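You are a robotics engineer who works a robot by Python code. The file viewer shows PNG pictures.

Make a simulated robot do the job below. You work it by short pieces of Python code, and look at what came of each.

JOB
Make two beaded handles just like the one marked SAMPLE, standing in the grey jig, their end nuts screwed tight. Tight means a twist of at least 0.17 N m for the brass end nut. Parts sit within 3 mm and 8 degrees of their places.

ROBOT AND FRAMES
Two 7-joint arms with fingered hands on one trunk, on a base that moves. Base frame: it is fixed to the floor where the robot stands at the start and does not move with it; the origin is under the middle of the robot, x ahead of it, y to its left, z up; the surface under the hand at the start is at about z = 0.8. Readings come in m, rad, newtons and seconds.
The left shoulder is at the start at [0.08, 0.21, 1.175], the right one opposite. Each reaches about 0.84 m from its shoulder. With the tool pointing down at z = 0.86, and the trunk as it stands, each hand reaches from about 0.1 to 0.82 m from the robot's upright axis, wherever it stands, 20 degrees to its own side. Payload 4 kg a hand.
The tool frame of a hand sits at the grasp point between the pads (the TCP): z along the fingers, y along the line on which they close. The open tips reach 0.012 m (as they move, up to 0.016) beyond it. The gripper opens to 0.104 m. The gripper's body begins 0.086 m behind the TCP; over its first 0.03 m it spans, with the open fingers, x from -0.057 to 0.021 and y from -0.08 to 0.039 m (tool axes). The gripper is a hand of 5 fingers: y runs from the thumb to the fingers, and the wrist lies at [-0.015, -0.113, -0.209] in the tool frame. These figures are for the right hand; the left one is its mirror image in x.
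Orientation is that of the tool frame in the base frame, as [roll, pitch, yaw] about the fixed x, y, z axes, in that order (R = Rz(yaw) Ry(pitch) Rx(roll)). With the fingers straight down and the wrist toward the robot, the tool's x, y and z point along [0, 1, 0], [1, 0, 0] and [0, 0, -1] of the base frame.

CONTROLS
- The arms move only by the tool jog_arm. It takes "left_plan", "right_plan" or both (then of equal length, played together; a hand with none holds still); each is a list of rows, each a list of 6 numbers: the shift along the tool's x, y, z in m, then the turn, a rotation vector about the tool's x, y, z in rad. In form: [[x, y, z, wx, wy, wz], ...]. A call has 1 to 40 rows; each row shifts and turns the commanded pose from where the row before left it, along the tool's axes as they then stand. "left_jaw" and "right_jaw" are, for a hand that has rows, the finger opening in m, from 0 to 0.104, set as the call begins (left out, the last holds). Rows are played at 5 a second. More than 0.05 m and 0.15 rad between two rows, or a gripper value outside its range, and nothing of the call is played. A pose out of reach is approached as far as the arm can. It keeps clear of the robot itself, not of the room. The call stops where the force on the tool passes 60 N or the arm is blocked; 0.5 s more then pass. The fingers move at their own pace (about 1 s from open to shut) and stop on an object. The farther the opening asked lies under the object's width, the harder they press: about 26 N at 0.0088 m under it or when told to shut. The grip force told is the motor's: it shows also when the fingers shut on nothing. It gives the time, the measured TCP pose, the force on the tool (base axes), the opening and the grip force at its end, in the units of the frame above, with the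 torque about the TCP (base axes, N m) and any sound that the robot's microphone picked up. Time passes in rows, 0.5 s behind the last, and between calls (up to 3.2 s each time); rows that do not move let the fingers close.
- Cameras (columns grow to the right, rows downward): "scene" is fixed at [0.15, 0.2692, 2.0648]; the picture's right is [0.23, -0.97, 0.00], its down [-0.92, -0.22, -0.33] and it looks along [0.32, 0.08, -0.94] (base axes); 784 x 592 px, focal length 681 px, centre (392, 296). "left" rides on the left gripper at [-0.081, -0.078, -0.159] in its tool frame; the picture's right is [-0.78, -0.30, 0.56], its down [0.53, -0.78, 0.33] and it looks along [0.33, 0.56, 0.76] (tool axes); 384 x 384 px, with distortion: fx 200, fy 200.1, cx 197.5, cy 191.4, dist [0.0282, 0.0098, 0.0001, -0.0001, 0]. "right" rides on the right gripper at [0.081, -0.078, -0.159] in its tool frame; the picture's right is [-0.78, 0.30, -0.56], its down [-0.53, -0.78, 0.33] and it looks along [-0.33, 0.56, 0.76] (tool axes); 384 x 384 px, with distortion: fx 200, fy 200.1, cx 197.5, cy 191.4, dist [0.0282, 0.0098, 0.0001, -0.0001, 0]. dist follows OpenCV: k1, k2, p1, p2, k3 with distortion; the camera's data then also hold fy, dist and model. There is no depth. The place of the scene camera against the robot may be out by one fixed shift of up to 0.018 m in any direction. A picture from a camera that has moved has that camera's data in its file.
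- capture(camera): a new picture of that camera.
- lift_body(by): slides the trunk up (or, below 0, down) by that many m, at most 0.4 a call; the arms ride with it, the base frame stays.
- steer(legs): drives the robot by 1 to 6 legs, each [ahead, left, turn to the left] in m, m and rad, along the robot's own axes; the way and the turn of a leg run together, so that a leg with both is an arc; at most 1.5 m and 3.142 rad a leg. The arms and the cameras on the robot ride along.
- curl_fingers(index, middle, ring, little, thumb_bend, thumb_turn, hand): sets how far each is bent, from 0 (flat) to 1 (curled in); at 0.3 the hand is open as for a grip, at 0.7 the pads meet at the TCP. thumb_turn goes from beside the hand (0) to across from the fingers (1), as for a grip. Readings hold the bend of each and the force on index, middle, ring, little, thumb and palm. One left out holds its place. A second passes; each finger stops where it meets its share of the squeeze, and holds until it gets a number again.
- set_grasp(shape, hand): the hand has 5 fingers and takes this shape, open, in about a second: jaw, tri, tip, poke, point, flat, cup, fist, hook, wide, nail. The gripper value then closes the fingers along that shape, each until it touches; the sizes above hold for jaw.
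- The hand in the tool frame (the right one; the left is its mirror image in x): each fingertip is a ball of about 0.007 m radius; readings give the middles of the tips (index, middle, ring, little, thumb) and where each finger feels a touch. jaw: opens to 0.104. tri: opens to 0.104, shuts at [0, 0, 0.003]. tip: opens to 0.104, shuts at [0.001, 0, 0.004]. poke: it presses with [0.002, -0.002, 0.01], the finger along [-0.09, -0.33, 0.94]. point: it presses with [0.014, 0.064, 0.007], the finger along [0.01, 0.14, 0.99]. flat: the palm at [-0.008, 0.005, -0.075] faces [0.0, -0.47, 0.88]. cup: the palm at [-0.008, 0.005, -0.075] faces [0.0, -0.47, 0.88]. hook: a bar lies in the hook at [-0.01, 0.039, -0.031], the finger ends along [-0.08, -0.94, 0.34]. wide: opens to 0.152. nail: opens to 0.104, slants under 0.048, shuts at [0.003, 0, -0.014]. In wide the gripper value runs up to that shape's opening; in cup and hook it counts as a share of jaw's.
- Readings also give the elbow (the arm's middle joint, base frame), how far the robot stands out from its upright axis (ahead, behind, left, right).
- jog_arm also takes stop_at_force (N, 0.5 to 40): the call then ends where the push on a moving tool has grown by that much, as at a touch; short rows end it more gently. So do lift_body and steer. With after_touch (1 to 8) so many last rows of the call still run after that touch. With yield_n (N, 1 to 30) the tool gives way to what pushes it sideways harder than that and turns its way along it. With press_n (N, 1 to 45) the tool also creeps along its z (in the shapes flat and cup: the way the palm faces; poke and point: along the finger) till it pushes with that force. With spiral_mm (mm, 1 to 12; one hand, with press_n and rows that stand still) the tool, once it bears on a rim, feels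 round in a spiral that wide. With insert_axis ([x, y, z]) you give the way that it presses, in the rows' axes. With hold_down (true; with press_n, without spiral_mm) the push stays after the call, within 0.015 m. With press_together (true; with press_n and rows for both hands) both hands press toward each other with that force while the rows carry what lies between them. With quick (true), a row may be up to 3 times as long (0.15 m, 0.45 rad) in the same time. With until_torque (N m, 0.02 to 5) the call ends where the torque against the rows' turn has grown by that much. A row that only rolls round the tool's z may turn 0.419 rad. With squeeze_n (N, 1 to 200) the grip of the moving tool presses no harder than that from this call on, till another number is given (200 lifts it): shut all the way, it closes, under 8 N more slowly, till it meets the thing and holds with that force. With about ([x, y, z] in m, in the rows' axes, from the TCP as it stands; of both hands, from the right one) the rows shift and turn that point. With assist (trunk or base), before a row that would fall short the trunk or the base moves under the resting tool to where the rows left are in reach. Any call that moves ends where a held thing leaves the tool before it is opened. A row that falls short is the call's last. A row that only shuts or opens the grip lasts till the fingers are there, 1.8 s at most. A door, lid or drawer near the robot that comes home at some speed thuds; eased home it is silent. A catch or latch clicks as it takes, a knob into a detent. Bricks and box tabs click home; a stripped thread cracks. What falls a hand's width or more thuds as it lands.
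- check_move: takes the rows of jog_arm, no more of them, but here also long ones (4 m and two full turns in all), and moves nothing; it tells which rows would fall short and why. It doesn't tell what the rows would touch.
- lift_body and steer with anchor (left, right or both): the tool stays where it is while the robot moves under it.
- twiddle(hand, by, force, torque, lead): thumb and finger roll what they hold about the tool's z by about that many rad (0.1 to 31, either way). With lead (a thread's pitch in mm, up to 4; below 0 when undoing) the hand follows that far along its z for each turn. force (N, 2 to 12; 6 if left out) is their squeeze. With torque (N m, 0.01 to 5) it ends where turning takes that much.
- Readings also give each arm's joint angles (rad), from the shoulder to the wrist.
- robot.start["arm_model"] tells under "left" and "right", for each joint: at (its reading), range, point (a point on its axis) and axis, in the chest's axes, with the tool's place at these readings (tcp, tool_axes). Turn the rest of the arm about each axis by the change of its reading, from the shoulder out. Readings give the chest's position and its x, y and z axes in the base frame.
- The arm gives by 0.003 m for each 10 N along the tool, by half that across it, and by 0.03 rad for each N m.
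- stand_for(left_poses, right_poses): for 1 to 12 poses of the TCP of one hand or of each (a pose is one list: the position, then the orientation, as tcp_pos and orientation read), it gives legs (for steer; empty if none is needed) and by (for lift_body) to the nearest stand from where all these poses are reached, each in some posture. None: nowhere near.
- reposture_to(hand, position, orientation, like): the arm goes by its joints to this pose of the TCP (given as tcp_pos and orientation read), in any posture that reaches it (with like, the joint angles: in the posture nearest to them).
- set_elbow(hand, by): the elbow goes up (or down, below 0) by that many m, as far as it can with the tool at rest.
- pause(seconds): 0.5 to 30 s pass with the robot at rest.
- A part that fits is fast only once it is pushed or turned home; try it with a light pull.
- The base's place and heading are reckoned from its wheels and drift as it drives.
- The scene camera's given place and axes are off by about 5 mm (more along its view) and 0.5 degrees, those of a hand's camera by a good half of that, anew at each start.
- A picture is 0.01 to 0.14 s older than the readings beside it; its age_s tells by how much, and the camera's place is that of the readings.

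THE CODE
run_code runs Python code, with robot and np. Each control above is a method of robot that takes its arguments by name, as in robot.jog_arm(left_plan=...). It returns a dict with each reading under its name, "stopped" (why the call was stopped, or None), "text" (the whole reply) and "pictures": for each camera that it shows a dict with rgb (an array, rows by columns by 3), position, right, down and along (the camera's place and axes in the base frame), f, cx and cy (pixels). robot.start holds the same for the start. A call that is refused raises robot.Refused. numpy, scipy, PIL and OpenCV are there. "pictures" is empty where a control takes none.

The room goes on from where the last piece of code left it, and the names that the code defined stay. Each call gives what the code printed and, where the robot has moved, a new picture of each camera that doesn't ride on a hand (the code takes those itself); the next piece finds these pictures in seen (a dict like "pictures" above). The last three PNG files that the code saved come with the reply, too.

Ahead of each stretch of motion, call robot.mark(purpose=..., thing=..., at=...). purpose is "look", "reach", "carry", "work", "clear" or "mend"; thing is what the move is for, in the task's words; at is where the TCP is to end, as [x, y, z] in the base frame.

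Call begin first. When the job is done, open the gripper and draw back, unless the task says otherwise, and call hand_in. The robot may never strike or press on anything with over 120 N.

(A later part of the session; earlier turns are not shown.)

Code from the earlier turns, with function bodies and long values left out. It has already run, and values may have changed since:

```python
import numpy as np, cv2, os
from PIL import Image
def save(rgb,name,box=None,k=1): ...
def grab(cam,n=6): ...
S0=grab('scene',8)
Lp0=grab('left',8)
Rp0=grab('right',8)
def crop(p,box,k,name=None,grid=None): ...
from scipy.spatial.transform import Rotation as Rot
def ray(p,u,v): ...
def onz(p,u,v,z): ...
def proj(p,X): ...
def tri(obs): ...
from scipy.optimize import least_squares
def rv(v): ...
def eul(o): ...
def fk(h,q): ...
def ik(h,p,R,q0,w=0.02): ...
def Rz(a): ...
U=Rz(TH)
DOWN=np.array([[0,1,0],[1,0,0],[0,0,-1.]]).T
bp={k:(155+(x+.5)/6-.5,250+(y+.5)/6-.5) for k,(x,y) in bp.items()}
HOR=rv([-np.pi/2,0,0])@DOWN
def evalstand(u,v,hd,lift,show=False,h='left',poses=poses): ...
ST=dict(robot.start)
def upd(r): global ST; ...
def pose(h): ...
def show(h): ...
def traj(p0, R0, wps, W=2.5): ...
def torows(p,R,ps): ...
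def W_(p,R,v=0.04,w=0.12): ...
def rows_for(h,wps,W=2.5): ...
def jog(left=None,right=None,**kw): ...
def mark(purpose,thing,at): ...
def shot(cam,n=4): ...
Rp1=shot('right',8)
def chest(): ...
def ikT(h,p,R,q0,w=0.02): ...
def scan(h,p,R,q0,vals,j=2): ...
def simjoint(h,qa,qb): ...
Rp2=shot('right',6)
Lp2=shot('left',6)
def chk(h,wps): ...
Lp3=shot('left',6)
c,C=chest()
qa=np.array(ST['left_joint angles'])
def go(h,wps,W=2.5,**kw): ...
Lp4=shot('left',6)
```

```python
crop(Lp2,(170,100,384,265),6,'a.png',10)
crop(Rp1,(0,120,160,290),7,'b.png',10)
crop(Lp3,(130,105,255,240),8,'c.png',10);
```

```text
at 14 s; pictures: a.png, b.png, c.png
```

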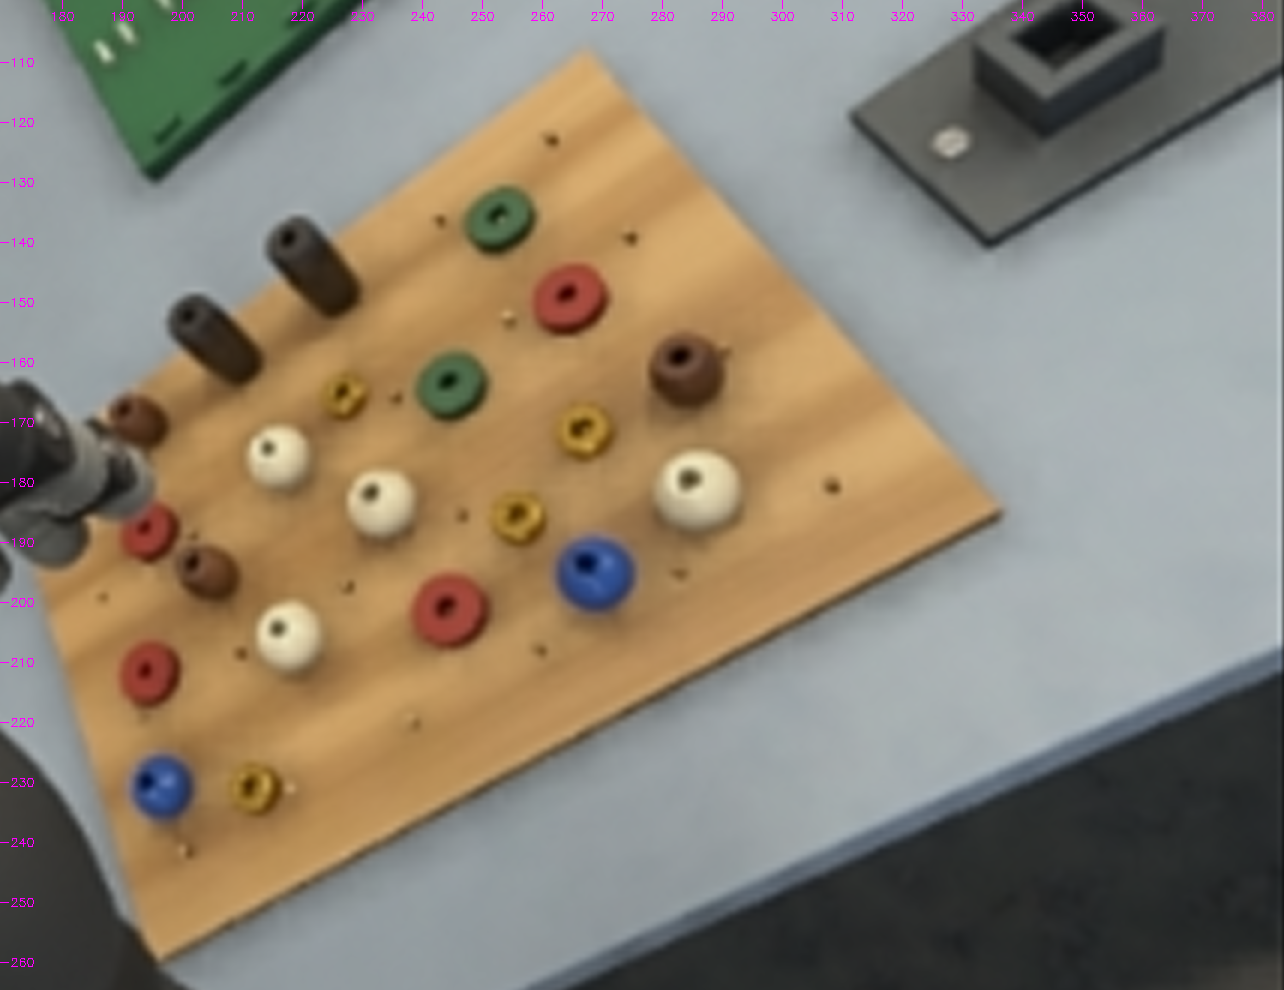

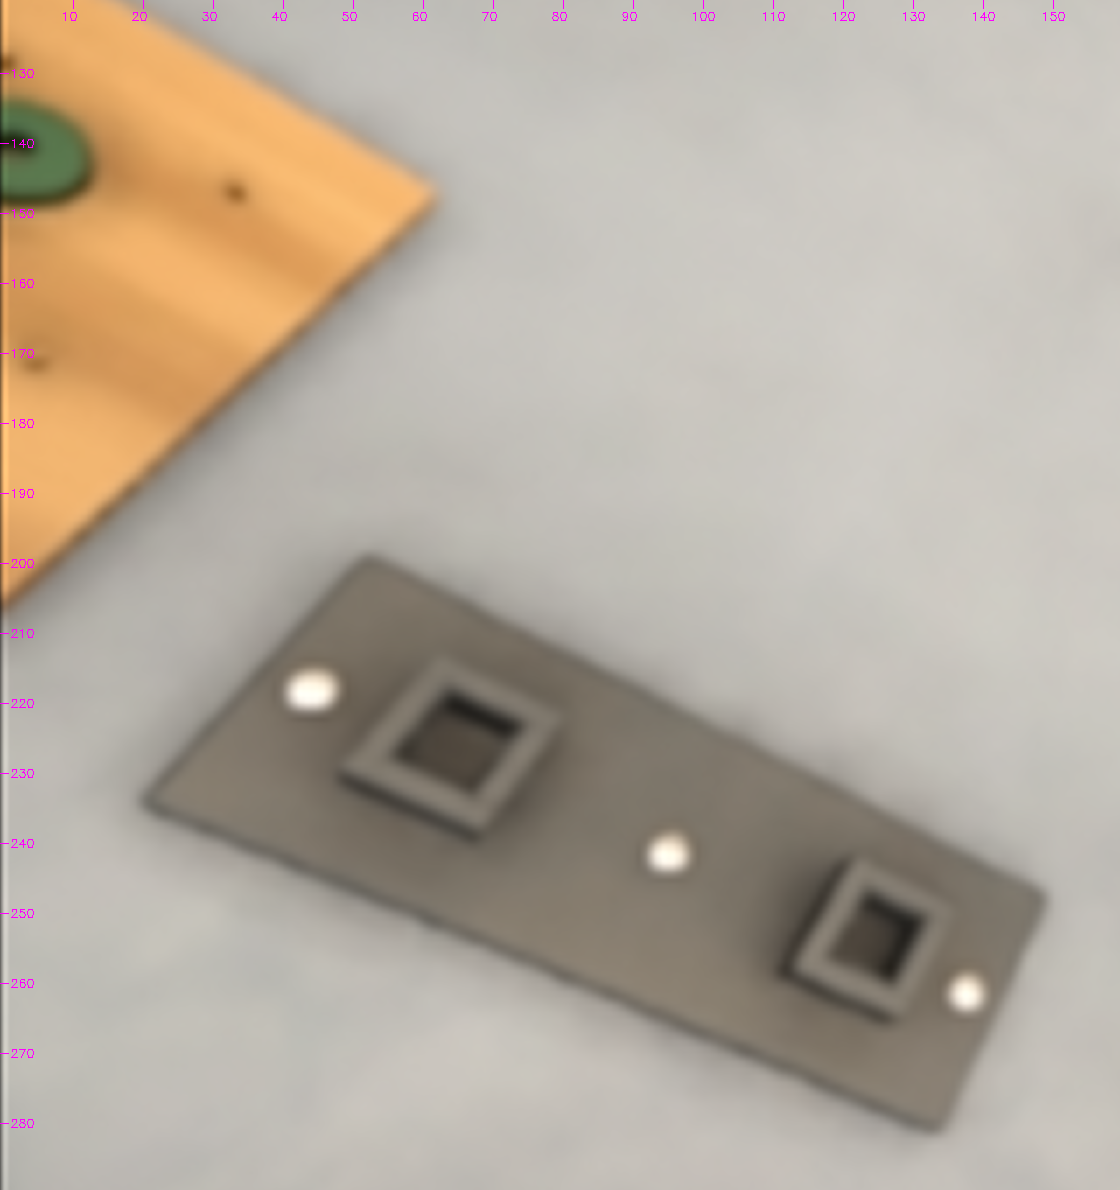

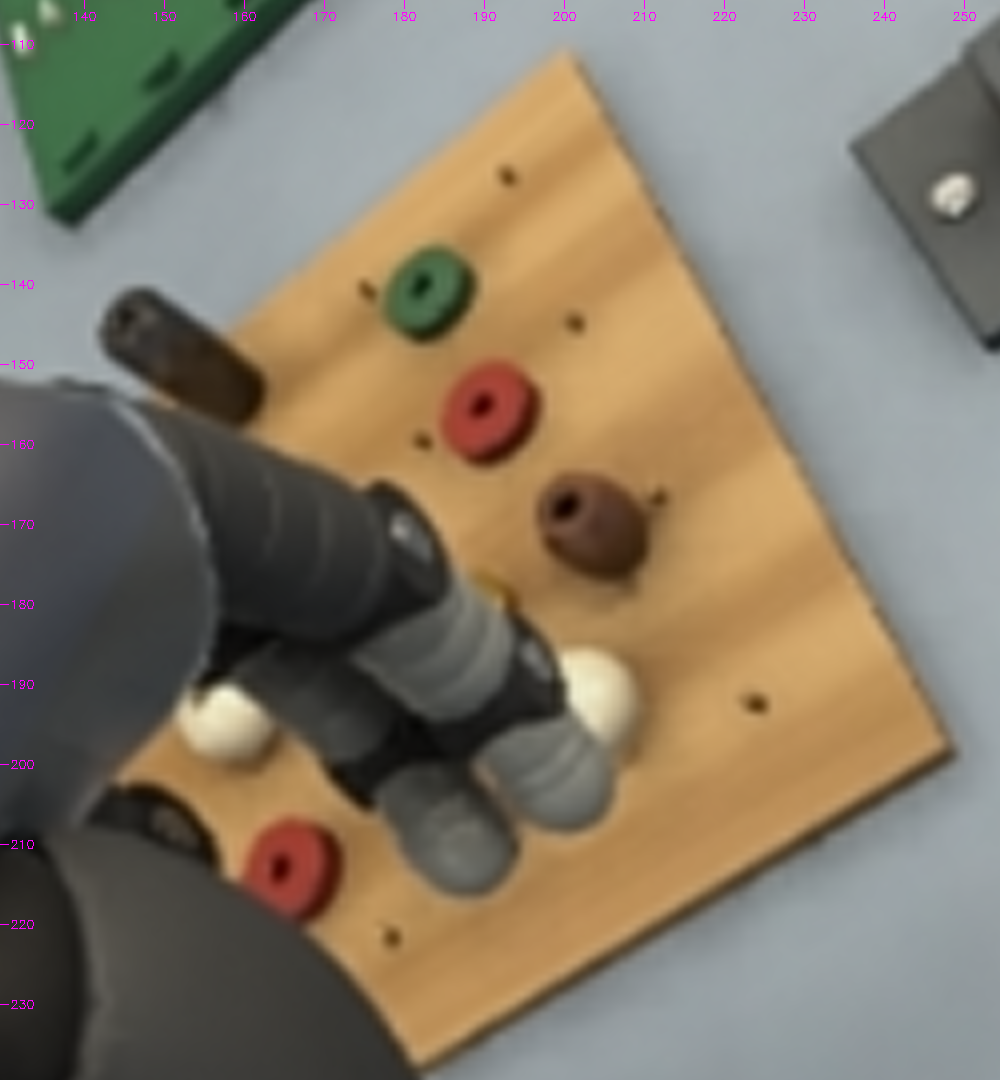

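```python
SH=dict(S=S0,L0=Lp0,R0=Rp0,R1=Rp1,R2=Rp2,L2=Lp2,L3=Lp3,L4=Lp4)
PRE={'L0':0,'R0':0}
OBS={}
def add(sh,x0,y0,k,d,sig=0.35):
    for n,(X,Y) in d.items(): OBS[(sh,n)]=(x0+(X-(k-1)/2)/k,y0+(Y-(k-1)/2)/k,sig)
def refine(p,u,v,r=2.2,sign=-1):
    g=p['rgb'].mean(2)*sign
    for it in range(4):
        y,x=np.mgrid[int(v)-8:int(v)+10,int(u)-8:int(u)+10]
        ok=(x>=0)&(y>=0)&(x<g.shape[1])&(y<g.shape[0]); x,y=x[ok],y[ok]
        d=np.hypot(x-u,y-v); G=g[y,x]; bg=np.median(G[(d>r)&(d<r+1.2)]); pk=G[d<r].max()
        w=np.clip(G-(bg+0.35*(pk-bg)),0,None)*np.clip(r+0.5-d,0,1)
        u,v=(w*x).sum()/w.sum(),(w*y).sum()/w.sum()
    return u,v
for k,uv in bp.items(): OBS[('S',k)]=(*uv,0.3)
add('L2',170,100,6,dict(screwL=(951,143),jigFL=(851,116),jigNL=(989,242),trayFR=(587,47),trayNR=(1003,512),trayNL=(158,960),gr1=(498,213),rd2=(567,293),br4=(680,356),wh4=(689,479),bl2=(586,563),bs2=(584,427),bs3=(517,514),gr2=(449,381),bs1=(342,393),bk2=(288,239),bk1=(186,317),wh1=(268,448),wh2=(371,492),wh3=(278,628),rd4=(446,607),br3=(192,563),rd3=(146,671),bl1=(147,782),bs4=(254,786),br2=(122,412),rd1=(144,528)))
add('L3',130,105,8,dict(trayFR=(568,47),trayNR=(955,748),gr1=(422,286),rd2=(483,405),br4=(566,506),rd4=(281,866),bk2=(124,320)))
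add('L3',225,25,8,dict(screwL=(193,834),screwM=(589,543),screwR=(1098,168),jigFL=(89,787),jigNL=(231,983),jigFR=(1025,62),sLFL=(247,684),sLFR=(329,619),sLNR=(373,669),sLNL=(291,731),sRFL=(795,260),sRFR=(910,167),sRNR=(991,212),sRNL=(866,302)))
add('R1',0,120,7,dict(screwL=(312,690),screwM=(668,853),screwR=(966,992),jigFL=(369,553),jigNL=(141,799),jigFR=(1047,896),jigNR=(941,1131),trayFR=(440,194),sLFL=(451,690),sLFR=(526,720),sLNR=(474,794),sLNL=(394,757),sRFL=(866,890),sRFR=(926,912),sRNR=(892,985),sRNL=(830,957)),0.45)
add('S',350,275,10,dict(screwL=(126,519),screwM=(586,517),screwR=(1048,514),sLFL=(245,442),sLFR=(347,442),sLNR=(347,540),sLNL=(245,540),sRFL=(832,440),sRFR=(929,440),sRNR=(931,538),sRNL=(833,538),jigFL=(64,352),jigFR=(1099,349),jigNR=(1110,690)),0.3)
add('S',155,250,6,dict(trayFR=(1075,88),trayNL=(60,812)),0.4)
add('L0',205,115,10,dict(screwL=(143,753),screwM=(419,483),screwR=(719,188),jigFL=(45,706),jigFR=(656,91),jigNR=(889,231),jigNL=(204,889),sLFL=(160,629),sLFR=(217,574),sLNR=(260,619),sLNL=(203,676),sRFL=(523,268),sRFR=(587,208),sRNR=(644,247),sRNL=(575,310)))
add('L0',115,180,7,dict(gr1=(391,155),rd2=(449,239),br4=(521,316),wh4=(538,446),rd3=(107,696),bl1=(97,843),bs4=(210,824),trayNR=(801,447),trayNL=(133,1055)))
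add('L0',205,0,10,dict(smpFL=(209,698),smpFR=(479,388),smpNR=(649,437),smpNL=(357,764)),0.5)
add('L0',280,0,10,dict(rackNL=(470,990),rackNR=(546,918),rackFL=(58,830),hB=(394,899),hA=(200,832)),0.5)
add('R0',0,135,7,dict(screwR=(113,248),jigFR=(245,162),jigNR=(100,395),rackNL=(563,474),rackNR=(637,490),tipA=(1281,440),tipB=(1261,572)),0.6)
add('R0',95,0,8,dict(smpFL=(105,655),smpFR=(430,843),smpNR=(381,1002),smpNL=(28,820)),0.6)
add('S',475,140,10,dict(smpFL=(73,556),smpFR=(568,555),smpNR=(592,870),smpNL=(92,872)),0.4)
add('S',495,275,10,dict(rackNL=(148,632),rackNR=(240,631),rackFL=(112,90),hA=(155,258),hB=(168,508),tipA=(1192,212)),0.4)
add('L4',180,0,10,dict(smpFL=(168,714),smpFR=(611,284),smpNR=(787,436),smpNL=(279,897)),0.5)
add('L4',255,40,8,dict(rackNL=(421,1073),rackNR=(538,1003),rackFL=(60,632),hA=(174,714),hB=(348,921)))
OBS[('L4','screwR')]=(*refine(Lp4,224,203,4,1),0.4)
OBS[('L2','screwM')]=(381,89.7,1.0)
for (sh,n),(u,v,s) in list(OBS.items()):
    if n[:2] in('wh','rd','br','gr') : 
        a=refine(SH[sh],u,v,2.2 if sh!='L3' else 2.6)
        if np.hypot(a[0]-u,a[1]-v)<0.7: OBS[(sh,n)]=(*a,s)
CAL=dict(scene=np.zeros(6),left=np.zeros(6),right=np.zeros(6)); PTS={}; BOFF={0:np.zeros(3)}
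def corr(p,cal=None,noise=None,boff=None):
    # corrected camera, in table axes
    cam=p.get('hand','scene'); c=(cal or CAL)[cam]
    A=np.array([p['right'],p['down'],p['along']],float).T; u_,s_,v_=np.linalg.svd(A); A=u_@v_
    o=np.array(p['position'],float)+A@c[:3]; A=A@rv(c[3:])
    if noise is not None:
        t=p['tcp'][0]; Q=rv(noise[3:]); o=t+Q@(o-t)+noise[:3]; A=Q@A
    if boff is not None: o=Rz(boff[2])@o+[boff[0],boff[1],0]; A=Rz(boff[2])@A
    q=dict(p); A=U.T@A; q.update(position=U.T@o,right=A[:,0],down=A[:,1],along=A[:,2]); return q
NOISE={}
def cam(n): return corr(SH[n],None,NOISE.get(n),BOFF[PRE[n]] if n in PRE else None)
def BA(verbose=True):
    names=sorted({n for s,n in OBS if sum(1 for s2,n2 in OBS if n2==n)>1})
    shots=sorted({s for s,n in OBS}); hs=[s for s in shots if 'hand' in SH[s]]; bk=sorted(BOFF)
    for n in names:
        if n not in PTS: PTS[n]=tri([(cam(s),*OBS[(s,m)][:2]) for s,m in OBS if m==n])[0]
    by={s:[n for n in names if (s,n) in OBS] for s in shots}; ix={n:i for i,n in enumerate(names)}
    ob={s:np.array([OBS[(s,n)] for n in by[s]]) for s in shots}
    def unpack(x):
        cal=dict(scene=x[:6],left=x[6:12],right=x[12:18]); k=18
        bo={b:x[k+3*i:k+3*i+3] for i,b in enumerate(bk)}; k+=3*len(bk)
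        nz={s:x[k+6*i:k+6*i+6] for i,s in enumerate(hs)}; k+=6*len(hs)
        return cal,bo,nz,x[k:].reshape(-1,3)
    def f(x,det=False):
        cal,bo,nz,P=unpack(x); r=[]; D={}
        for s in shots:
            if not by[s]: continue
            c=corr(SH[s],cal,nz.get(s),bo[PRE[s]] if s in PRE else None)
            e=proj(c,P[[ix[n] for n in by[s]]])-ob[s][:,:2]; D[s]=e; r.append((e/ob[s][:,2:]).ravel())
        if det: return D
        r+=[cal['scene']/np.r_[[.012]*3,[.009]*3],cal['left']/np.r_[[.003]*3,[.005]*3],cal['right']/np.r_[[.003]*3,[.005]*3]]
        r+=[bo[b]/[.01,.01,.015] for b in bk]+[nz[s]/np.r_[[.0004]*3,[.0015]*3] for s in hs]
        return np.concatenate(r)
    x0=np.concatenate([CAL['scene'],CAL['left'],CAL['right']]+[BOFF[b] for b in bk]+[NOISE.get(s,np.zeros(6)) for s in hs]+[PTS[n] for n in names])
    sol=least_squares(f,x0,loss='soft_l1',f_scale=2,x_scale=0.001,max_nfev=25)
    cal,bo,nz,P=unpack(sol.x); CAL.update(cal); BOFF.update(bo); NOISE.update(nz); PTS.update(dict(zip(names,P)))
    sd=np.sqrt(np.diag(np.linalg.inv(sol.jac.T@sol.jac)))
    if verbose:
        for i,k in enumerate(cal): print(k,np.round(cal[k]*1000,1),'+-',np.round(sd[6*i:6*i+6]*1000,1))
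        print('boff',bo)
        for s,e in f(sol.x,True).items():
            d=np.linalg.norm(e,axis=1); print(s,len(d),'rms %.2f'%np.sqrt((d**2).mean()),[(by[s][i],round(d[i],1)) for i in np.where(d>1)[0]],np.round(nz[s]*1000,1) if s in nz else '')
BA()
for n in sorted(PTS): print(n,PTS[n])
```

```text
scene [ 2.6 -8.2  8.6 -3.8  3.4  9.7] +- [6.  6.9 3.  5.4 4.4 2.4]
left [-1.1  0.7 -0.4  3.4  5.7 -4.9] +- [2.3 2.3 2.2 3.5 3.5 2.1]
right [ 0.4  0.8  0.6 -2.6  2.4  0.7] +- [2.3 2.3 2.2 3.5 4.3 3.2]
boff {0: array([ 0.0017,  0.0036, -0.004 ])}
L0 33 rms 0.27 [] [-0.1  0.4 -0.5  0.7  0.9  1.2]
L2 28 rms 0.29 [] [ 0.3 -0.3  0.4 -1.1 -1.5  0.2]
L3 21 rms 0.19 [] [-0.2 -0.1 -0.  -0.3  0.4  0.1]
L4 10 rms 0.24 [] [ 0.2  0.1  0.1  0.3 -0.3 -1.5]
R0 10 rms 0.36 [] [ 0.1 -0.4 -0.  -1.6 -0.4 -0.9]
R1 16 rms 0.40 [] [-0.2  0.4  0.   1.2  0.7  0.7]
S 47 rms 0.16 [] 
bk1 [0.687  0.5145 0.854 ]
bk2 [0.6861 0.4643 0.8551]
bl1 [0.529  0.6098 0.8337]
bl2 [0.5152 0.4362 0.8323]
br2 [0.6861 0.564  0.8334]
br3 [0.5984 0.5597 0.8354]
br4 [0.5595 0.3781 0.8347]
bs1 [0.639  0.4814 0.8161]
bs2 [0.5659 0.4141 0.8179]
bs3 [0.5507 0.4478 0.8181]
bs4 [0.5137 0.5779 0.8165]
gr1 [0.6668 0.3967 0.8175]
gr2 [0.6152 0.4445 0.8164]
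hA [ 0.6316 -0.0066  0.8221]
hB [ 0.5811 -0.0061  0.8237]
jigFL [0.6207 0.2889 0.8067]
jigFR [0.6187 0.0898 0.8087]
jigNL [0.5514 0.2885 0.8065]
jigNR [0.5507 0.0902 0.8087]
rackFL [ 0.6696 -0.0024  0.8125]
rackNL [ 0.5601 -0.0022  0.8128]
rackNR [ 0.5602 -0.0191  0.8132]
rd1 [0.6384 0.5814 0.8189]
rd2 [0.6152 0.3929 0.8195]
rd3 [0.5779 0.6018 0.8206]
rd4 [0.5342 0.4843 0.8195]
sLFL [0.5955 0.2534 0.8283]
sLFR [0.5955 0.2349 0.8287]
sLNL [0.576  0.2533 0.8305]
sLNR [0.5759 0.2351 0.8306]
sRFL [0.5949 0.1432 0.8286]
sRFR [0.5944 0.1249 0.8298]
sRNL [0.5756 0.1437 0.8299]
sRNR [0.5751 0.125  0.83  ]
screwL [0.5856 0.2773 0.8121]
screwM [0.5852 0.1896 0.8119]
screwR [0.5846 0.1011 0.8118]
smpFL [0.8504 0.0376 0.8341]
smpFR [ 0.8496 -0.0618  0.8343]
smpNL [0.7805 0.0378 0.8348]
smpNR [ 0.7805 -0.0611  0.8345]
tipA [ 0.6398 -0.2071  0.8202]
trayFR [0.7156 0.3336 0.8084]
trayNL [0.4769 0.6435 0.8085]
trayNR [0.4758 0.3351 0.807 ]
wh1 [0.6257 0.5139 0.8317]
wh2 [0.5814 0.4864 0.8333]
wh3 [0.5544 0.5391 0.8337]
wh4 [0.5221 0.397  0.8321]
at 14 s; pictures: none, as the robot has not moved
```

```python
from scipy.ndimage import map_coordinates
def samp(p,uv,ch=None):
    a=p['rgb']; uv=np.asarray(uv)
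    return np.stack([map_coordinates(a[...,c],[uv[...,1],uv[...,0]],order=1,mode='nearest') for c in range(3)],-1)
def overlay(c,box,k,lines=(),points=(),name=None,grid=10):
    o=crop(c,box,k,None,grid)
    T=lambda X:((proj(c,X)-box[:2])*k+(k-1)/2)
    for L in lines: cv2.polylines(o,[np.round(T(np.array(L))*16).astype(np.int32)],False,(0,255,255),1,cv2.LINE_AA,4)
    for X in points:
        x,y=np.round(T(X)[0]).astype(int); cv2.drawMarker(o,(int(x),int(y)),(255,0,255),cv2.MARKER_CROSS,9,1)
    if name: Image.fromarray(o).save(name)
    return o
def boxl(c,h,R=np.eye(3)):
    L=[]
    for a in range(3):
        b,d=[i for i in range(3) if i!=a]
        for s in(-1,1):
            for t in(-1,1):
                e=np.zeros((2,3)); e[:,a]=[-h[a],h[a]]; e[:,b]=s*h[b]; e[:,d]=t*h[d]; L.append(e@R.T+c)
    return L
Ls=[]
for u in (0.6396,0.589):
    Ls+=boxl(np.array([u,-0.0105,0.822]),[.008,.0125,.008]); Ls.append(np.linspace([u,-0.023,0.822],[u,-0.207,0.822],10))
overlay(cam('L4'),(255,40,384,185),7,Ls,name='a.png'); overlay(cam('S'),(495,275,625,345),9,Ls,name='b.png')
qa=np.array(ST['left_joint angles'])
q,e,m,P=ikT('left',[0.589,-0.105,0.89],DOWN,[-0.5,1.0,-0.9,1.1,0.1,-1.5,1.2],0.003); print(q,e)
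simjoint('left',qa,q)
```

```text
[-0.5744  1.1425 -0.9556  0.8992  0.236  -1.5213  1.2497] 1.3001574359102259e-05
0.0 [0.53 0.11 0.89] z [ 0.01  0.01 -1.  ] elb [0.17 0.16 0.93]
0.12 [0.54 0.02 0.93] z [ 0.03 -0.16 -0.99] elb [0.19 0.15 0.94]
0.25 [ 0.53 -0.06  0.96] z [ 0.03 -0.27 -0.96] elb [0.22 0.14 0.95]
0.38 [ 0.52 -0.12  0.99] z [ 0.01 -0.33 -0.95] elb [0.25 0.14 0.96]
0.5 [ 0.51 -0.16  1.  ] z [-0.01 -0.33 -0.94] elb [0.29 0.14 0.97]
0.62 [ 0.5  -0.18  0.99] z [-0.02 -0.29 -0.96] elb [0.32 0.15 0.99]
0.75 [ 0.51 -0.18  0.96] z [-0.02 -0.21 -0.98] elb [0.35 0.16 1.  ]
0.88 [ 0.54 -0.15  0.93] z [-0.02 -0.11 -0.99] elb [0.38 0.18 1.02]
1.0 [ 0.59 -0.11  0.89] z [ 0. -0. -1.] elb [0.41 0.2  1.04]
at 14 s; pictures: a.png, b.png
```

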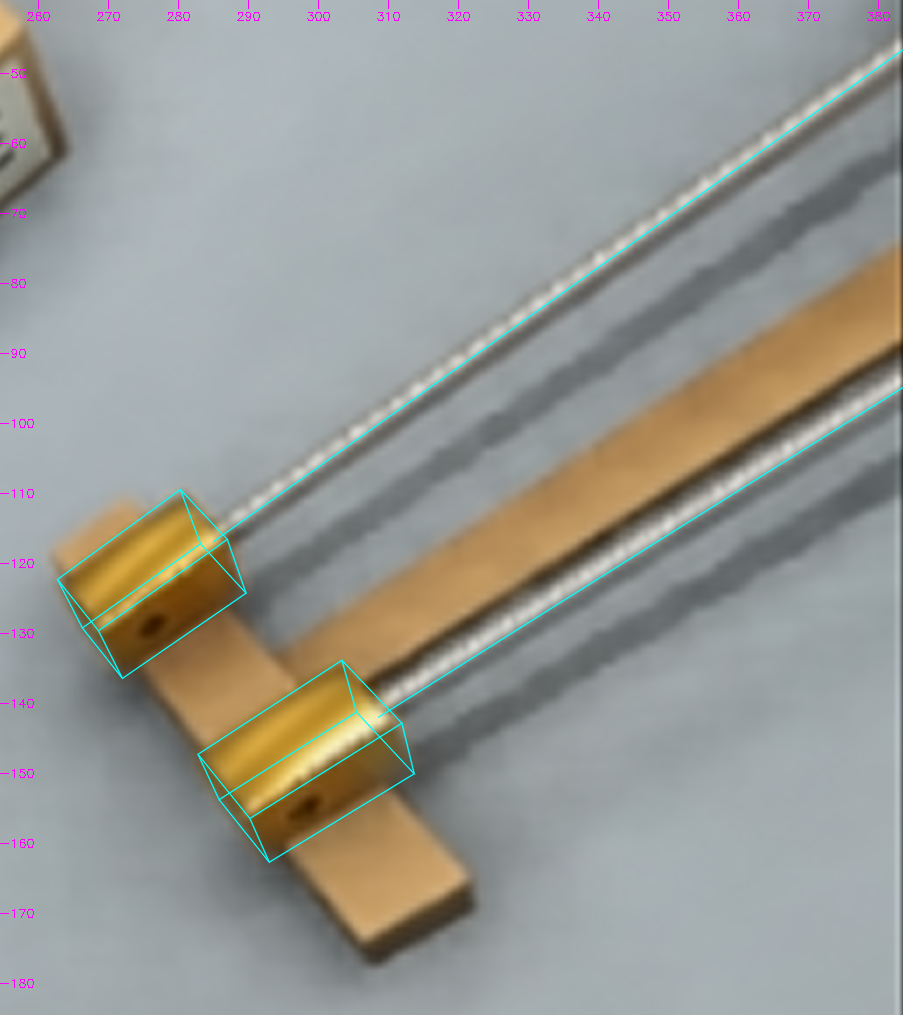

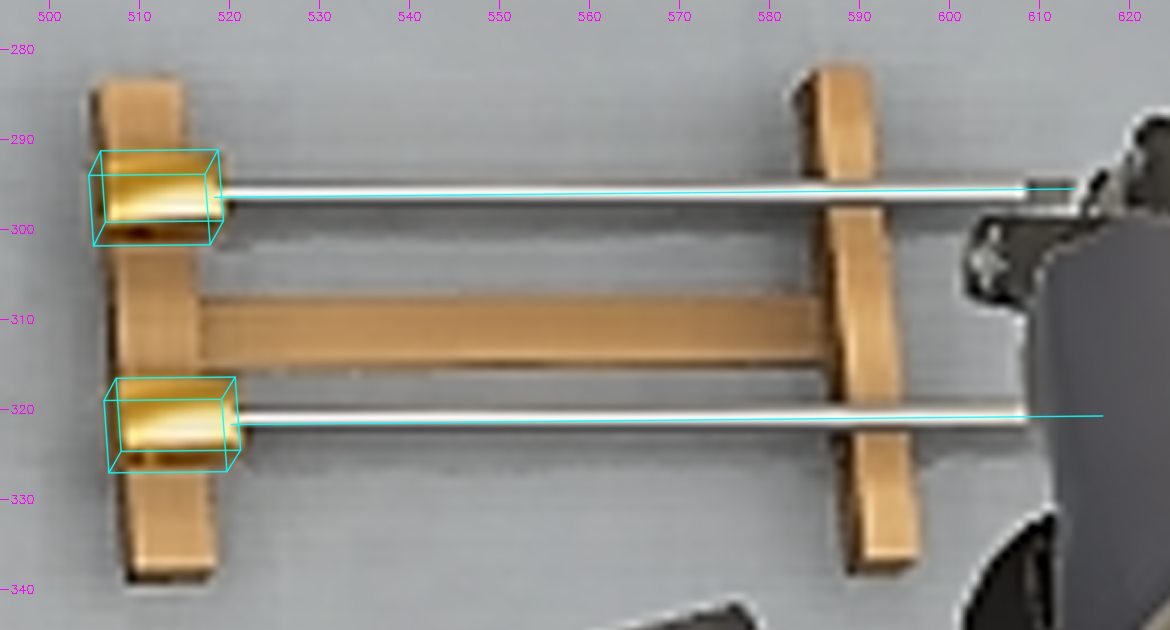

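```python
def chkseq(h,seq):
    p,R=pose(h); return robot.check_move(**{h+'_plan':torows(p,R,[(U@np.array(a,float),U@b) for a,b in seq])})['text'].split('\n')[0]
seq=[([0.589,-0.105,0.88],DOWN),([0.589,-0.105,0.825],DOWN),([0.589,-0.105,0.9],DOWN),([0.585,0.134,0.96],HOR),([0.585,0.134,0.92],HOR),([0.585,0.17,0.92],HOR),([0.54,0.17,0.95],HOR),([0.52,0.05,0.95],DOWN),
 ([0.64,-0.105,0.88],DOWN),([0.64,-0.105,0.825],DOWN),([0.64,-0.105,0.9],DOWN),([0.585,0.244,0.96],HOR),([0.585,0.244,0.92],HOR),([0.585,0.3,0.92],HOR),([0.565,0.414,0.86],DOWN),([0.565,0.414,0.82],DOWN),([0.565,0.414,0.9],DOWN),([0.58,0.3,1.05],DOWN),([0.585,0.134,1.05],DOWN)]
print(chkseq('left',seq[:15]))
print(chkseq('left',seq[:6]+seq[14:]+[([0.58,0.3,1.05],DOWN),([0.686,0.612,0.83],DOWN)]))
```

```text
every row is in reach
every row is in reach
at 14 s; pictures: scene
```

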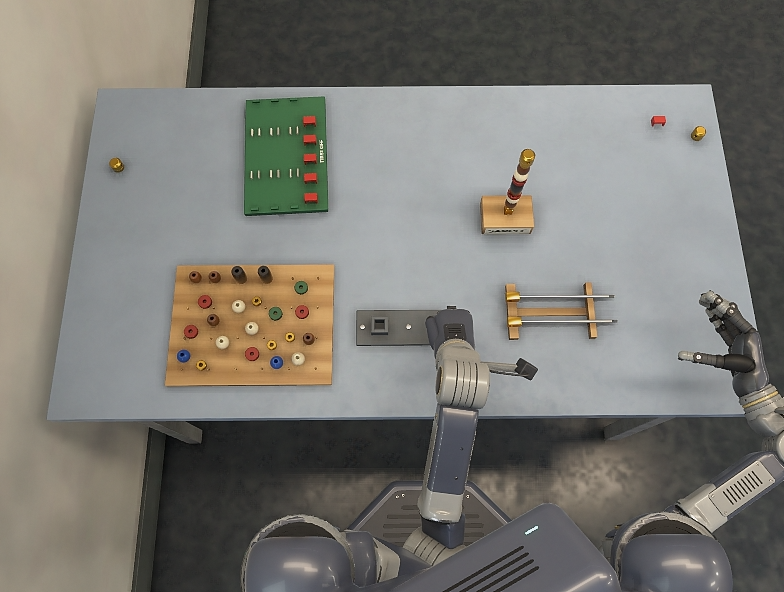

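```python
mark('reach','near rod',[0.5895,-0.108,0.8255])
r=go('left',[W_([0.5895,-0.108,0.885],DOWN,0.035),W_([0.5895,-0.108,0.855],DOWN,0.015)],left_jaw=0.03)
print(ST['left_joint angles'],ST['left_fingertips'])
SH['L5']=shot('left',6); SH['R5']=shot('right',6)
Ls=[]
for u in (0.6396,0.5895):
    Ls+=boxl(np.array([u,-0.011,0.822]),[.0075,.012,.0075]); Ls.append(np.linspace([u,-0.023,0.822],[u,-0.207,0.822],10))
overlay(cam('L5'),(60,0,384,324),3.2,Ls,name='a.png',grid=20)
overlay(cam('R5'),(80,200,260,384),5,Ls,name='b.png',grid=20);
```

```text
left t 16.8 stop None | tab [ 0.589  -0.1101  0.8559] rot [-0.17  0.03 -0.23] F [-0.3, -0.1, -1.2] T [0.0, -0.02, 0.02] gap 0.0298 gf 0.0 [0.0, 0.0, 0.0, 0.1, 0.0, 0.1]
[-1.255, 1.054, 0.806, 0.843, -1.105, -1.19, 0.742] [[-0.0082, 0.0217, 0.0042], [0.0092, 0.0216, 0.0042], [0.025, -0.0069, -0.0555], [0.0365, -0.0085, -0.0619], [-0.0001, -0.0233, 0.0028]]
at 17 s; pictures: scene, a.png, b.png
```

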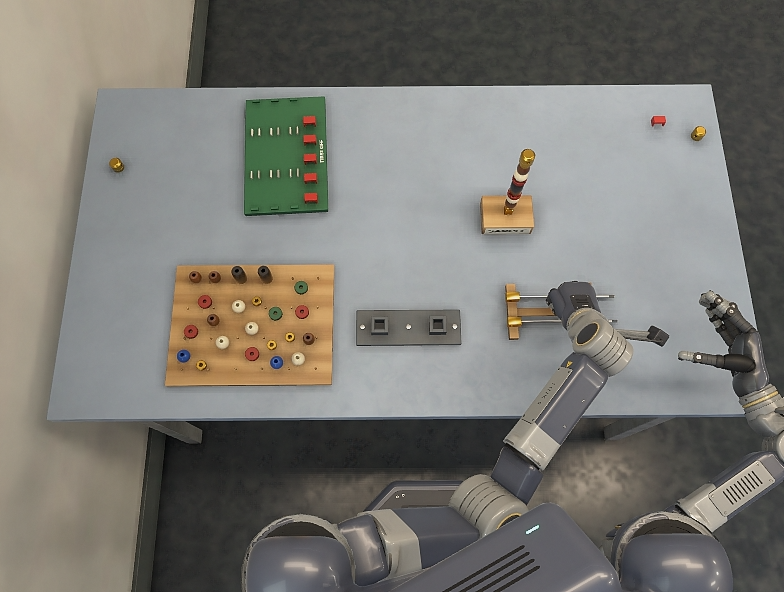

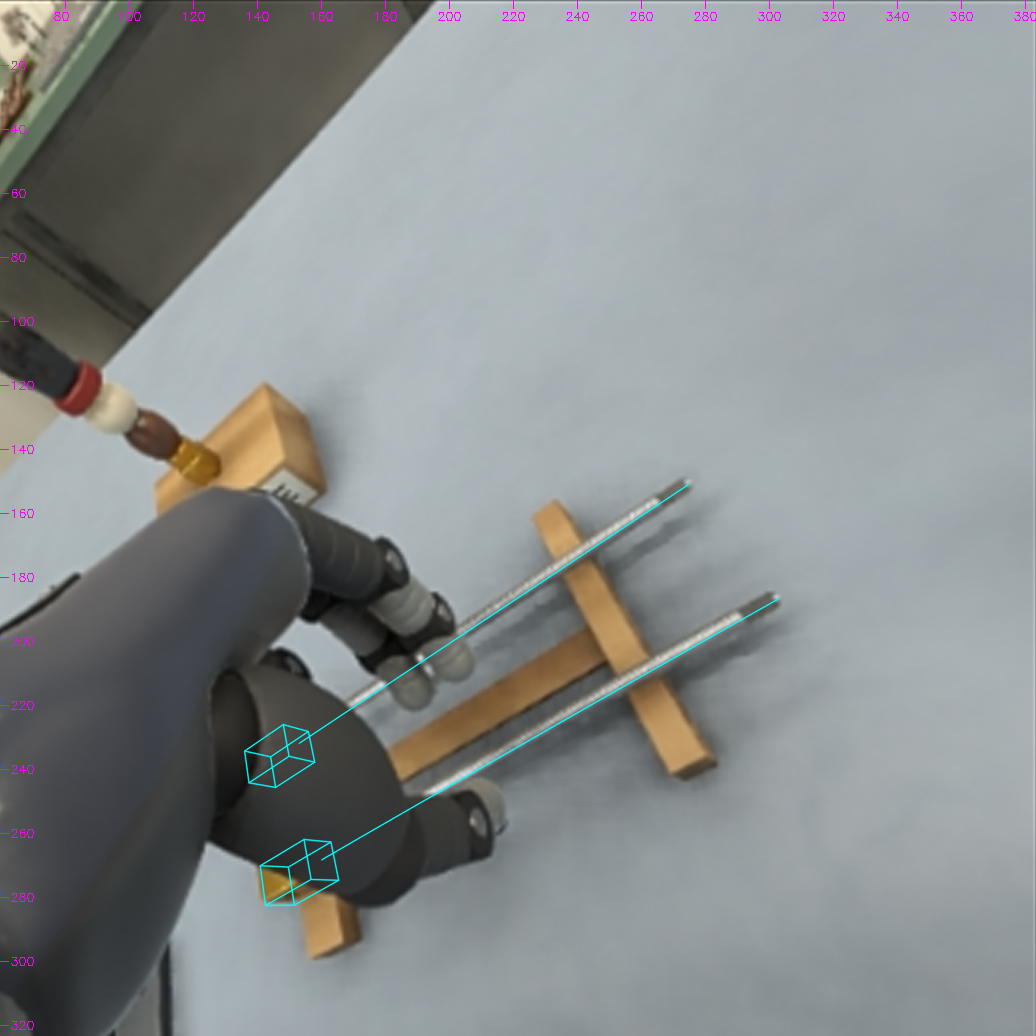

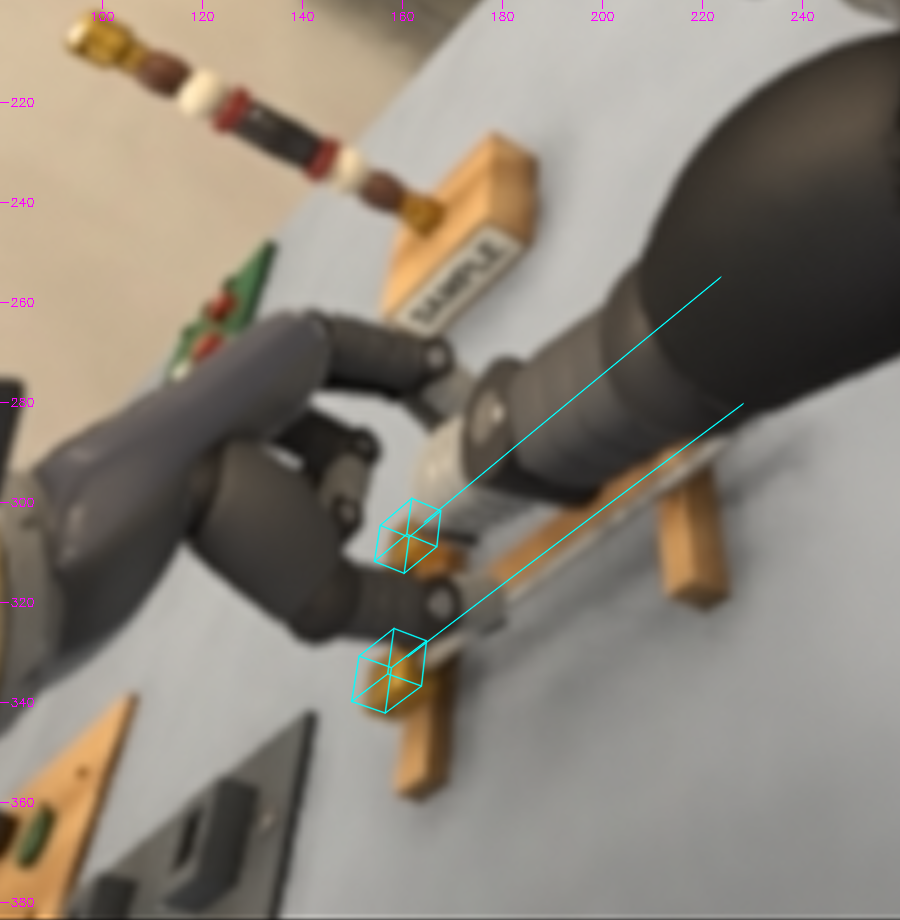

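```python
def tips(h):
    p,R=pose(h); return (np.array(ST[h+'_fingertips'])@R.T+p)@U
def circ(c,X,r,n=None):
    if n is None: n=X-c['position']
    n=np.array(n,float)/np.linalg.norm(n); a=np.cross(n,[0.3,0.5,0.81]); a/=np.linalg.norm(a); b=np.cross(n,a); t=np.linspace(0,2*np.pi,40)[:,None]
    return X+r*(np.cos(t)*a+np.sin(t)*b)
c=cam('L5'); T5=tips('left')
overlay(c,(140,140,315,310),6,[circ(c,t,0.007) for t in T5[[0,1,4]]],name='a.png')
crop(SH['R2'],(60,200,240,384),6,'b.png',10)
crop(SH['L5'],(0,60,170,170),6,'c.png',10);
```

```text
at 17 s; pictures: a.png, b.png, c.png
```

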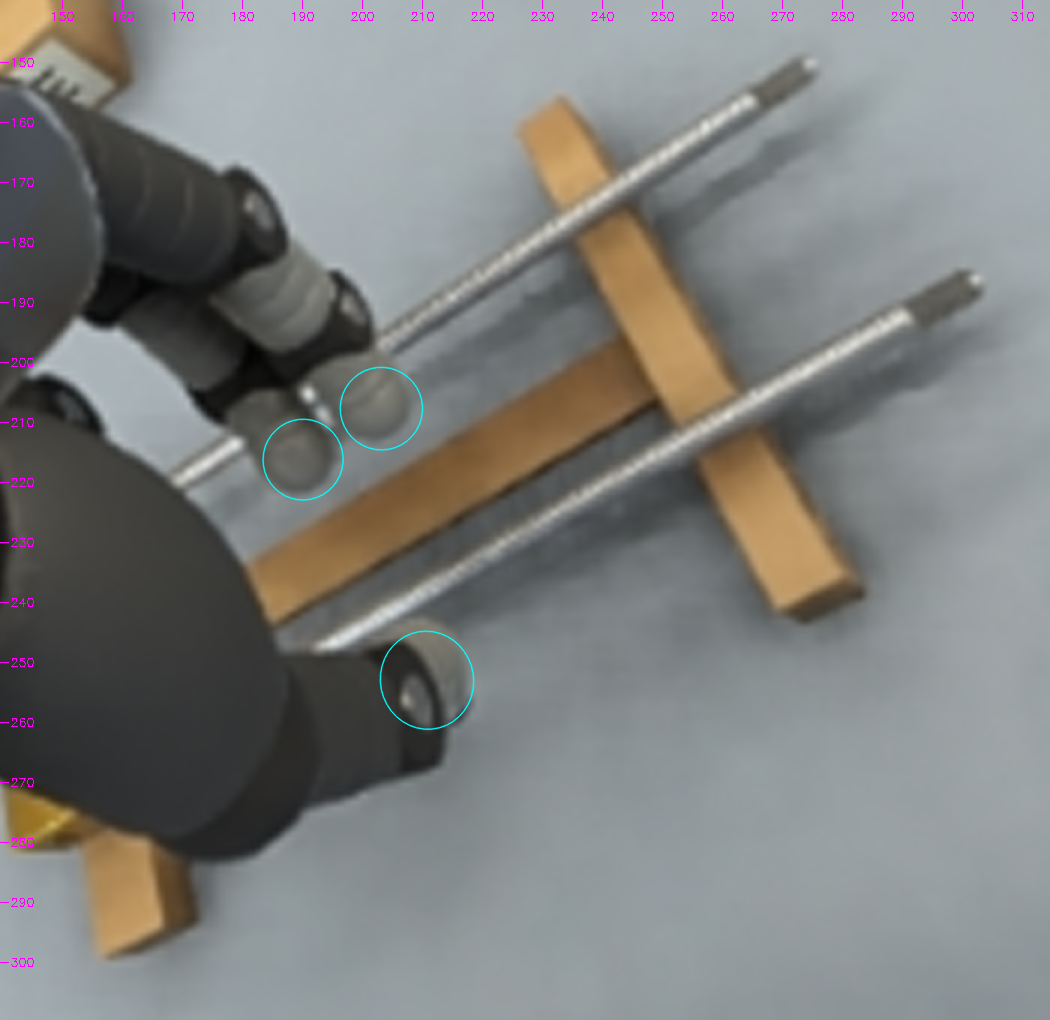

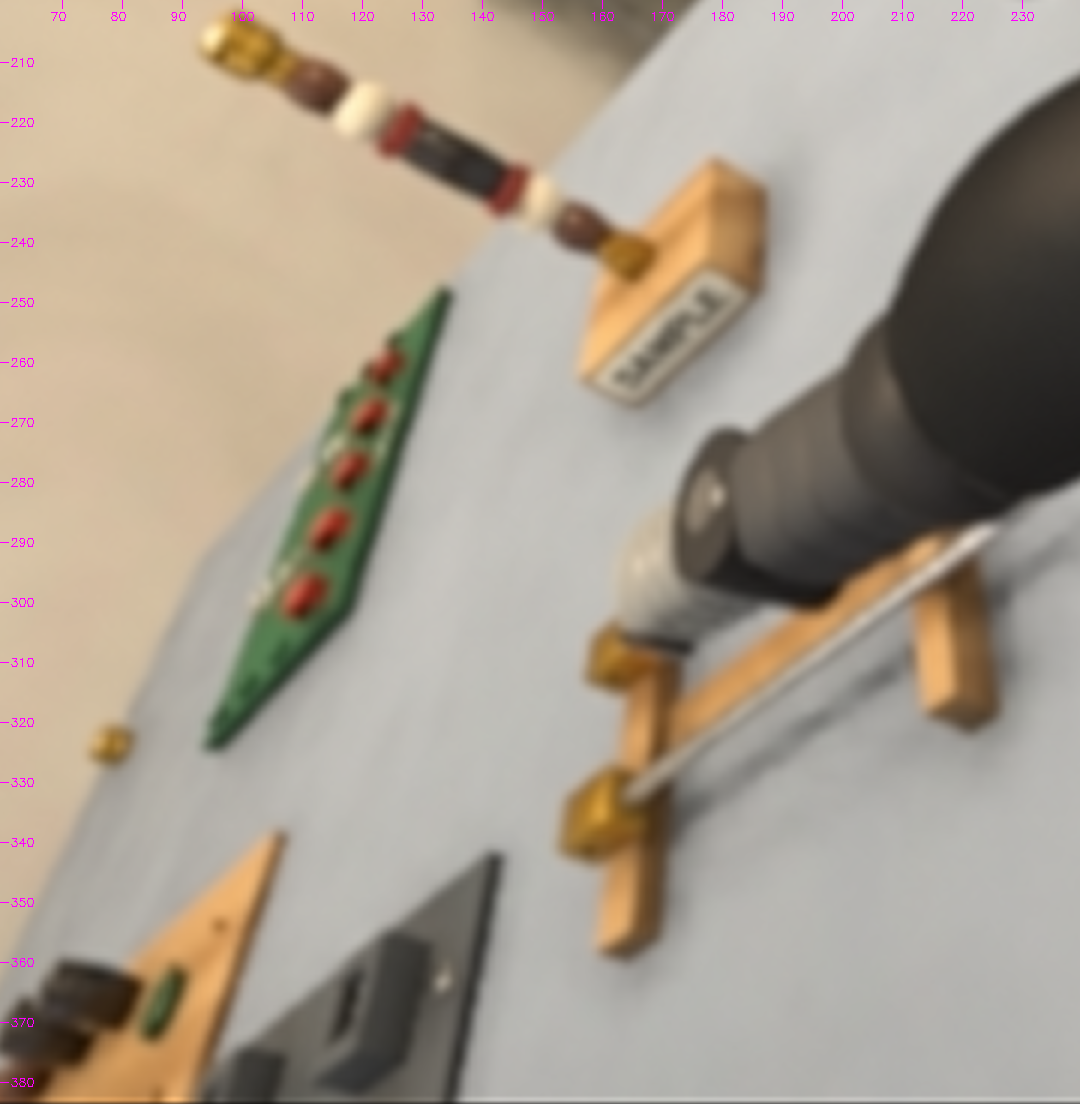

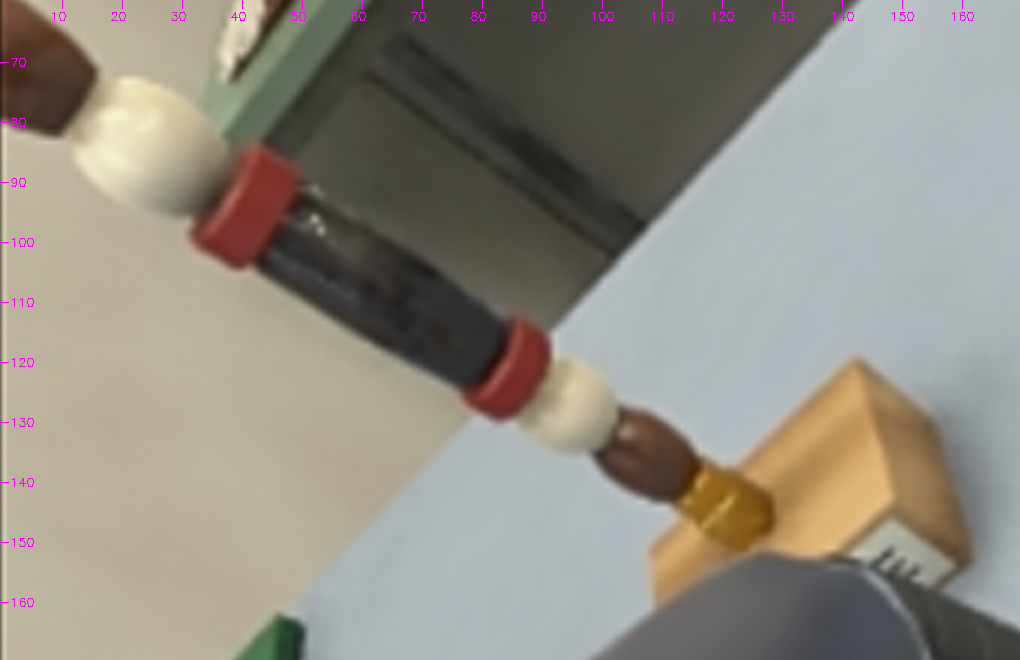

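```python
add('R2',60,200,6,dict(smpFR=(714,158),smpNR=(710,263),smpNL=(577,376),jigFR=(496,853),screwR=(441,979),trayFR=(283,830),rackNL=(598,947),baseB=(626,795),rbNL=(922,716)),0.6)
add('L5',140,140,6,dict(tipA=(812,65),tipB=(980,279),thrA=(755,101),thrB=(912,316),rackNL=(100,957),rackNR=(164,925),rbNL=(778,612),rbNR=(843,572),rbFL=(517,130),rbFR=(563,96)),0.45)
add('L5',0,60,6,dict(smpFR=(858,358),smpFL=(649,548),smpNR=(897,505)),0.5)
add('S',495,275,10,dict(rbNL=(958,622),rbNR=(1021,621),rbFL=(910,74),rbFR=(965,73),thrA=(1141,212),baseB=(262,464)),0.4)
add('L4',255,40,8,dict(baseB=(433,805)),0.8)
add('R0',0,135,7,dict(baseB=(697,393)),0.8)
TIPO=[('left',np.array([-0.0085,0.0217,0.0042]),(140+370.5/6,140+399.5/6)),('left',np.array([0.0087,0.0216,0.004]),(140+293.5/6,140+450.5/6)),('left',np.array([-0.0001,-0.023,0.003]),(140+419.5/6,140+668.5/6))]
def toolcam(p,cal=None):
    c=corr(p,cal); t,R=p['tcp']; M=R.T@U; q=dict(c)
    q.update(position=M@c['position']-R.T@t,right=M@c['right'],down=M@c['down'],along=M@c['along']); return q
import inspect
def BA(verbose=True):
    names=sorted({n for s,n in OBS if sum(1 for s2,n2 in OBS if n2==n)>1})
    shots=sorted({s for s,n in OBS}); hs=[s for s in shots if 'hand' in SH[s]]; bk=sorted(BOFF)
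    for n in names:
        if n not in PTS: PTS[n]=tri([(cam(s),*OBS[(s,m)][:2]) for s,m in OBS if m==n])[0]
    by={s:[n for n in names if (s,n) in OBS] for s in shots}; ix={n:i for i,n in enumerate(names)}
    ob={s:np.array([OBS[(s,n)] for n in by[s]]) for s in shots}
    def unpack(x):
        cal=dict(scene=x[:6],left=x[6:12],right=x[12:18]); k=18
        bo={b:x[k+3*i:k+3*i+3] for i,b in enumerate(bk)}; k+=3*len(bk)
        nz={s:x[k+6*i:k+6*i+6] for i,s in enumerate(hs)}; k+=6*len(hs)
        return cal,bo,nz,x[k:].reshape(-1,3)
    def f(x,det=False):
        cal,bo,nz,P=unpack(x); r=[]; D={}
        for s in shots:
            if not by[s]: continue
            c=corr(SH[s],cal,nz.get(s),bo[PRE[s]] if s in PRE else None)
            e=proj(c,P[[ix[n] for n in by[s]]])-ob[s][:,:2]; D[s]=e; r.append((e/ob[s][:,2:]).ravel())
        if det: return D
        tc=dict(left=toolcam(SH['L5'],cal),right=toolcam(SH['R2'],cal))
        r+=[(proj(tc[h],X)[0]-uv)/0.7 for h,X,uv in TIPO]
        r+=[cal['scene']/np.r_[[.012]*3,[.009]*3],cal['left']/np.r_[[.003]*3,[.005]*3],cal['right']/np.r_[[.003]*3,[.005]*3]]
        r+=[bo[b]/[.01,.01,.015] for b in bk]+[nz[s]/np.r_[[.0004]*3,[.0015]*3] for s in hs]
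        return np.concatenate(r)
    x0=np.concatenate([CAL['scene'],CAL['left'],CAL['right']]+[BOFF[b] for b in bk]+[NOISE.get(s,np.zeros(6)) for s in hs]+[PTS[n] for n in names])
    sol=least_squares(f,x0,loss='soft_l1',f_scale=2,x_scale=0.001,max_nfev=25)
    cal,bo,nz,P=unpack(sol.x); CAL.update(cal); BOFF.update(bo); NOISE.update(nz); PTS.update(dict(zip(names,P)))
    sd=np.sqrt(np.diag(np.linalg.inv(sol.jac.T@sol.jac)))
    if verbose:
        for i,k in enumerate(cal): print(k,np.round(cal[k]*1000,1),'+-',np.round(sd[6*i:6*i+6]*1000,1))
        print('boff',bo)
        for s,e in f(sol.x,True).items():
            d=np.linalg.norm(e,axis=1); print(s,len(d),'rms %.2f'%np.sqrt((d**2).mean()),[(by[s][i],round(d[i],1)) for i in np.where(d>1)[0]],np.round(nz[s]*1000,1) if s in nz else '')
BA()
for n in ('hA','hB','baseB','tipA','thrA','rbNL','rbNR','rbFL','rackNL','screwM','trayFR','jigFR'): print(n,PTS[n])
for s in 'LR': print(s,np.mean([PTS['s'+s+k] for k in('FL','FR','NL','NR')],0))
for z in (0.819,0.821,0.823): print(z,onz(cam('L5'),*OBS[('L5','thrB')][:2],z))
```

```text
scene [  3.8 -10.1  11.2  -5.6   1.6   8.5] +- [5.  6.3 1.7 4.9 3.7 1.6]
left [ 0.2  2.   2.3  3.   4.5 -6.6] +- [0.7 0.7 1.  2.6 2.7 1.5]
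right [-0.7  0.8  3.4 -1.  -0.4  0.3] +- [1.5 1.3 1.1 2.3 3.2 2.4]
boff {0: array([ 0.0014,  0.0037, -0.0043])}
L0 33 rms 0.28 [] [-0.1  0.5 -0.5  0.7  0.8  1.1]
L2 28 rms 0.30 [('screwM', np.float64(1.0))] [ 0.2 -0.3  0.4 -0.9 -1.1  0.1]
L3 21 rms 0.19 [] [-0.2 -0.1 -0.1 -0.3  0.6  0. ]
L4 11 rms 0.33 [] [ 0.5  0.2  0.3  0.5 -0.8 -1.1]
L5 12 rms 0.23 [] [-0.3 -0.  -0.1 -0.3 -0.1  0.1]
R0 12 rms 0.34 [] [ 0.1 -0.5 -0.  -1.8 -0.3 -0.7]
R1 16 rms 0.40 [] [-0.4  0.3 -0.   0.8  1.3  0.6]
R2 9 rms 0.61 [('smpNL', np.float64(1.2))] [ 0.2 -0.1  0.1  0.5 -0.2 -0.6]
S 53 rms 0.18 [] 
hA [ 0.6324 -0.0055  0.8192]
hB [ 0.5821 -0.0051  0.8207]
baseB [ 0.5907 -0.0229  0.8201]
tipA [ 0.6415 -0.2063  0.8166]
thrA [ 0.64   -0.1952  0.8196]
rbNL [ 0.5602 -0.1538  0.8147]
rbNR [ 0.5614 -0.1657  0.8135]
rbFL [ 0.6697 -0.1546  0.8156]
rackNL [ 0.5609 -0.0011  0.8103]
screwM [0.586  0.1906 0.8086]
trayFR [0.7164 0.3351 0.8048]
jigFR [0.6196 0.0908 0.8052]
L [0.5865 0.2452 0.8262]
R [0.5859 0.1352 0.8262]
0.819 [ 0.5901 -0.1954  0.819 ]
0.821 [ 0.5893 -0.1953  0.821 ]
0.823 [ 0.5885 -0.1952  0.823 ]
at 17 s; pictures: none, as the robot has not moved
```

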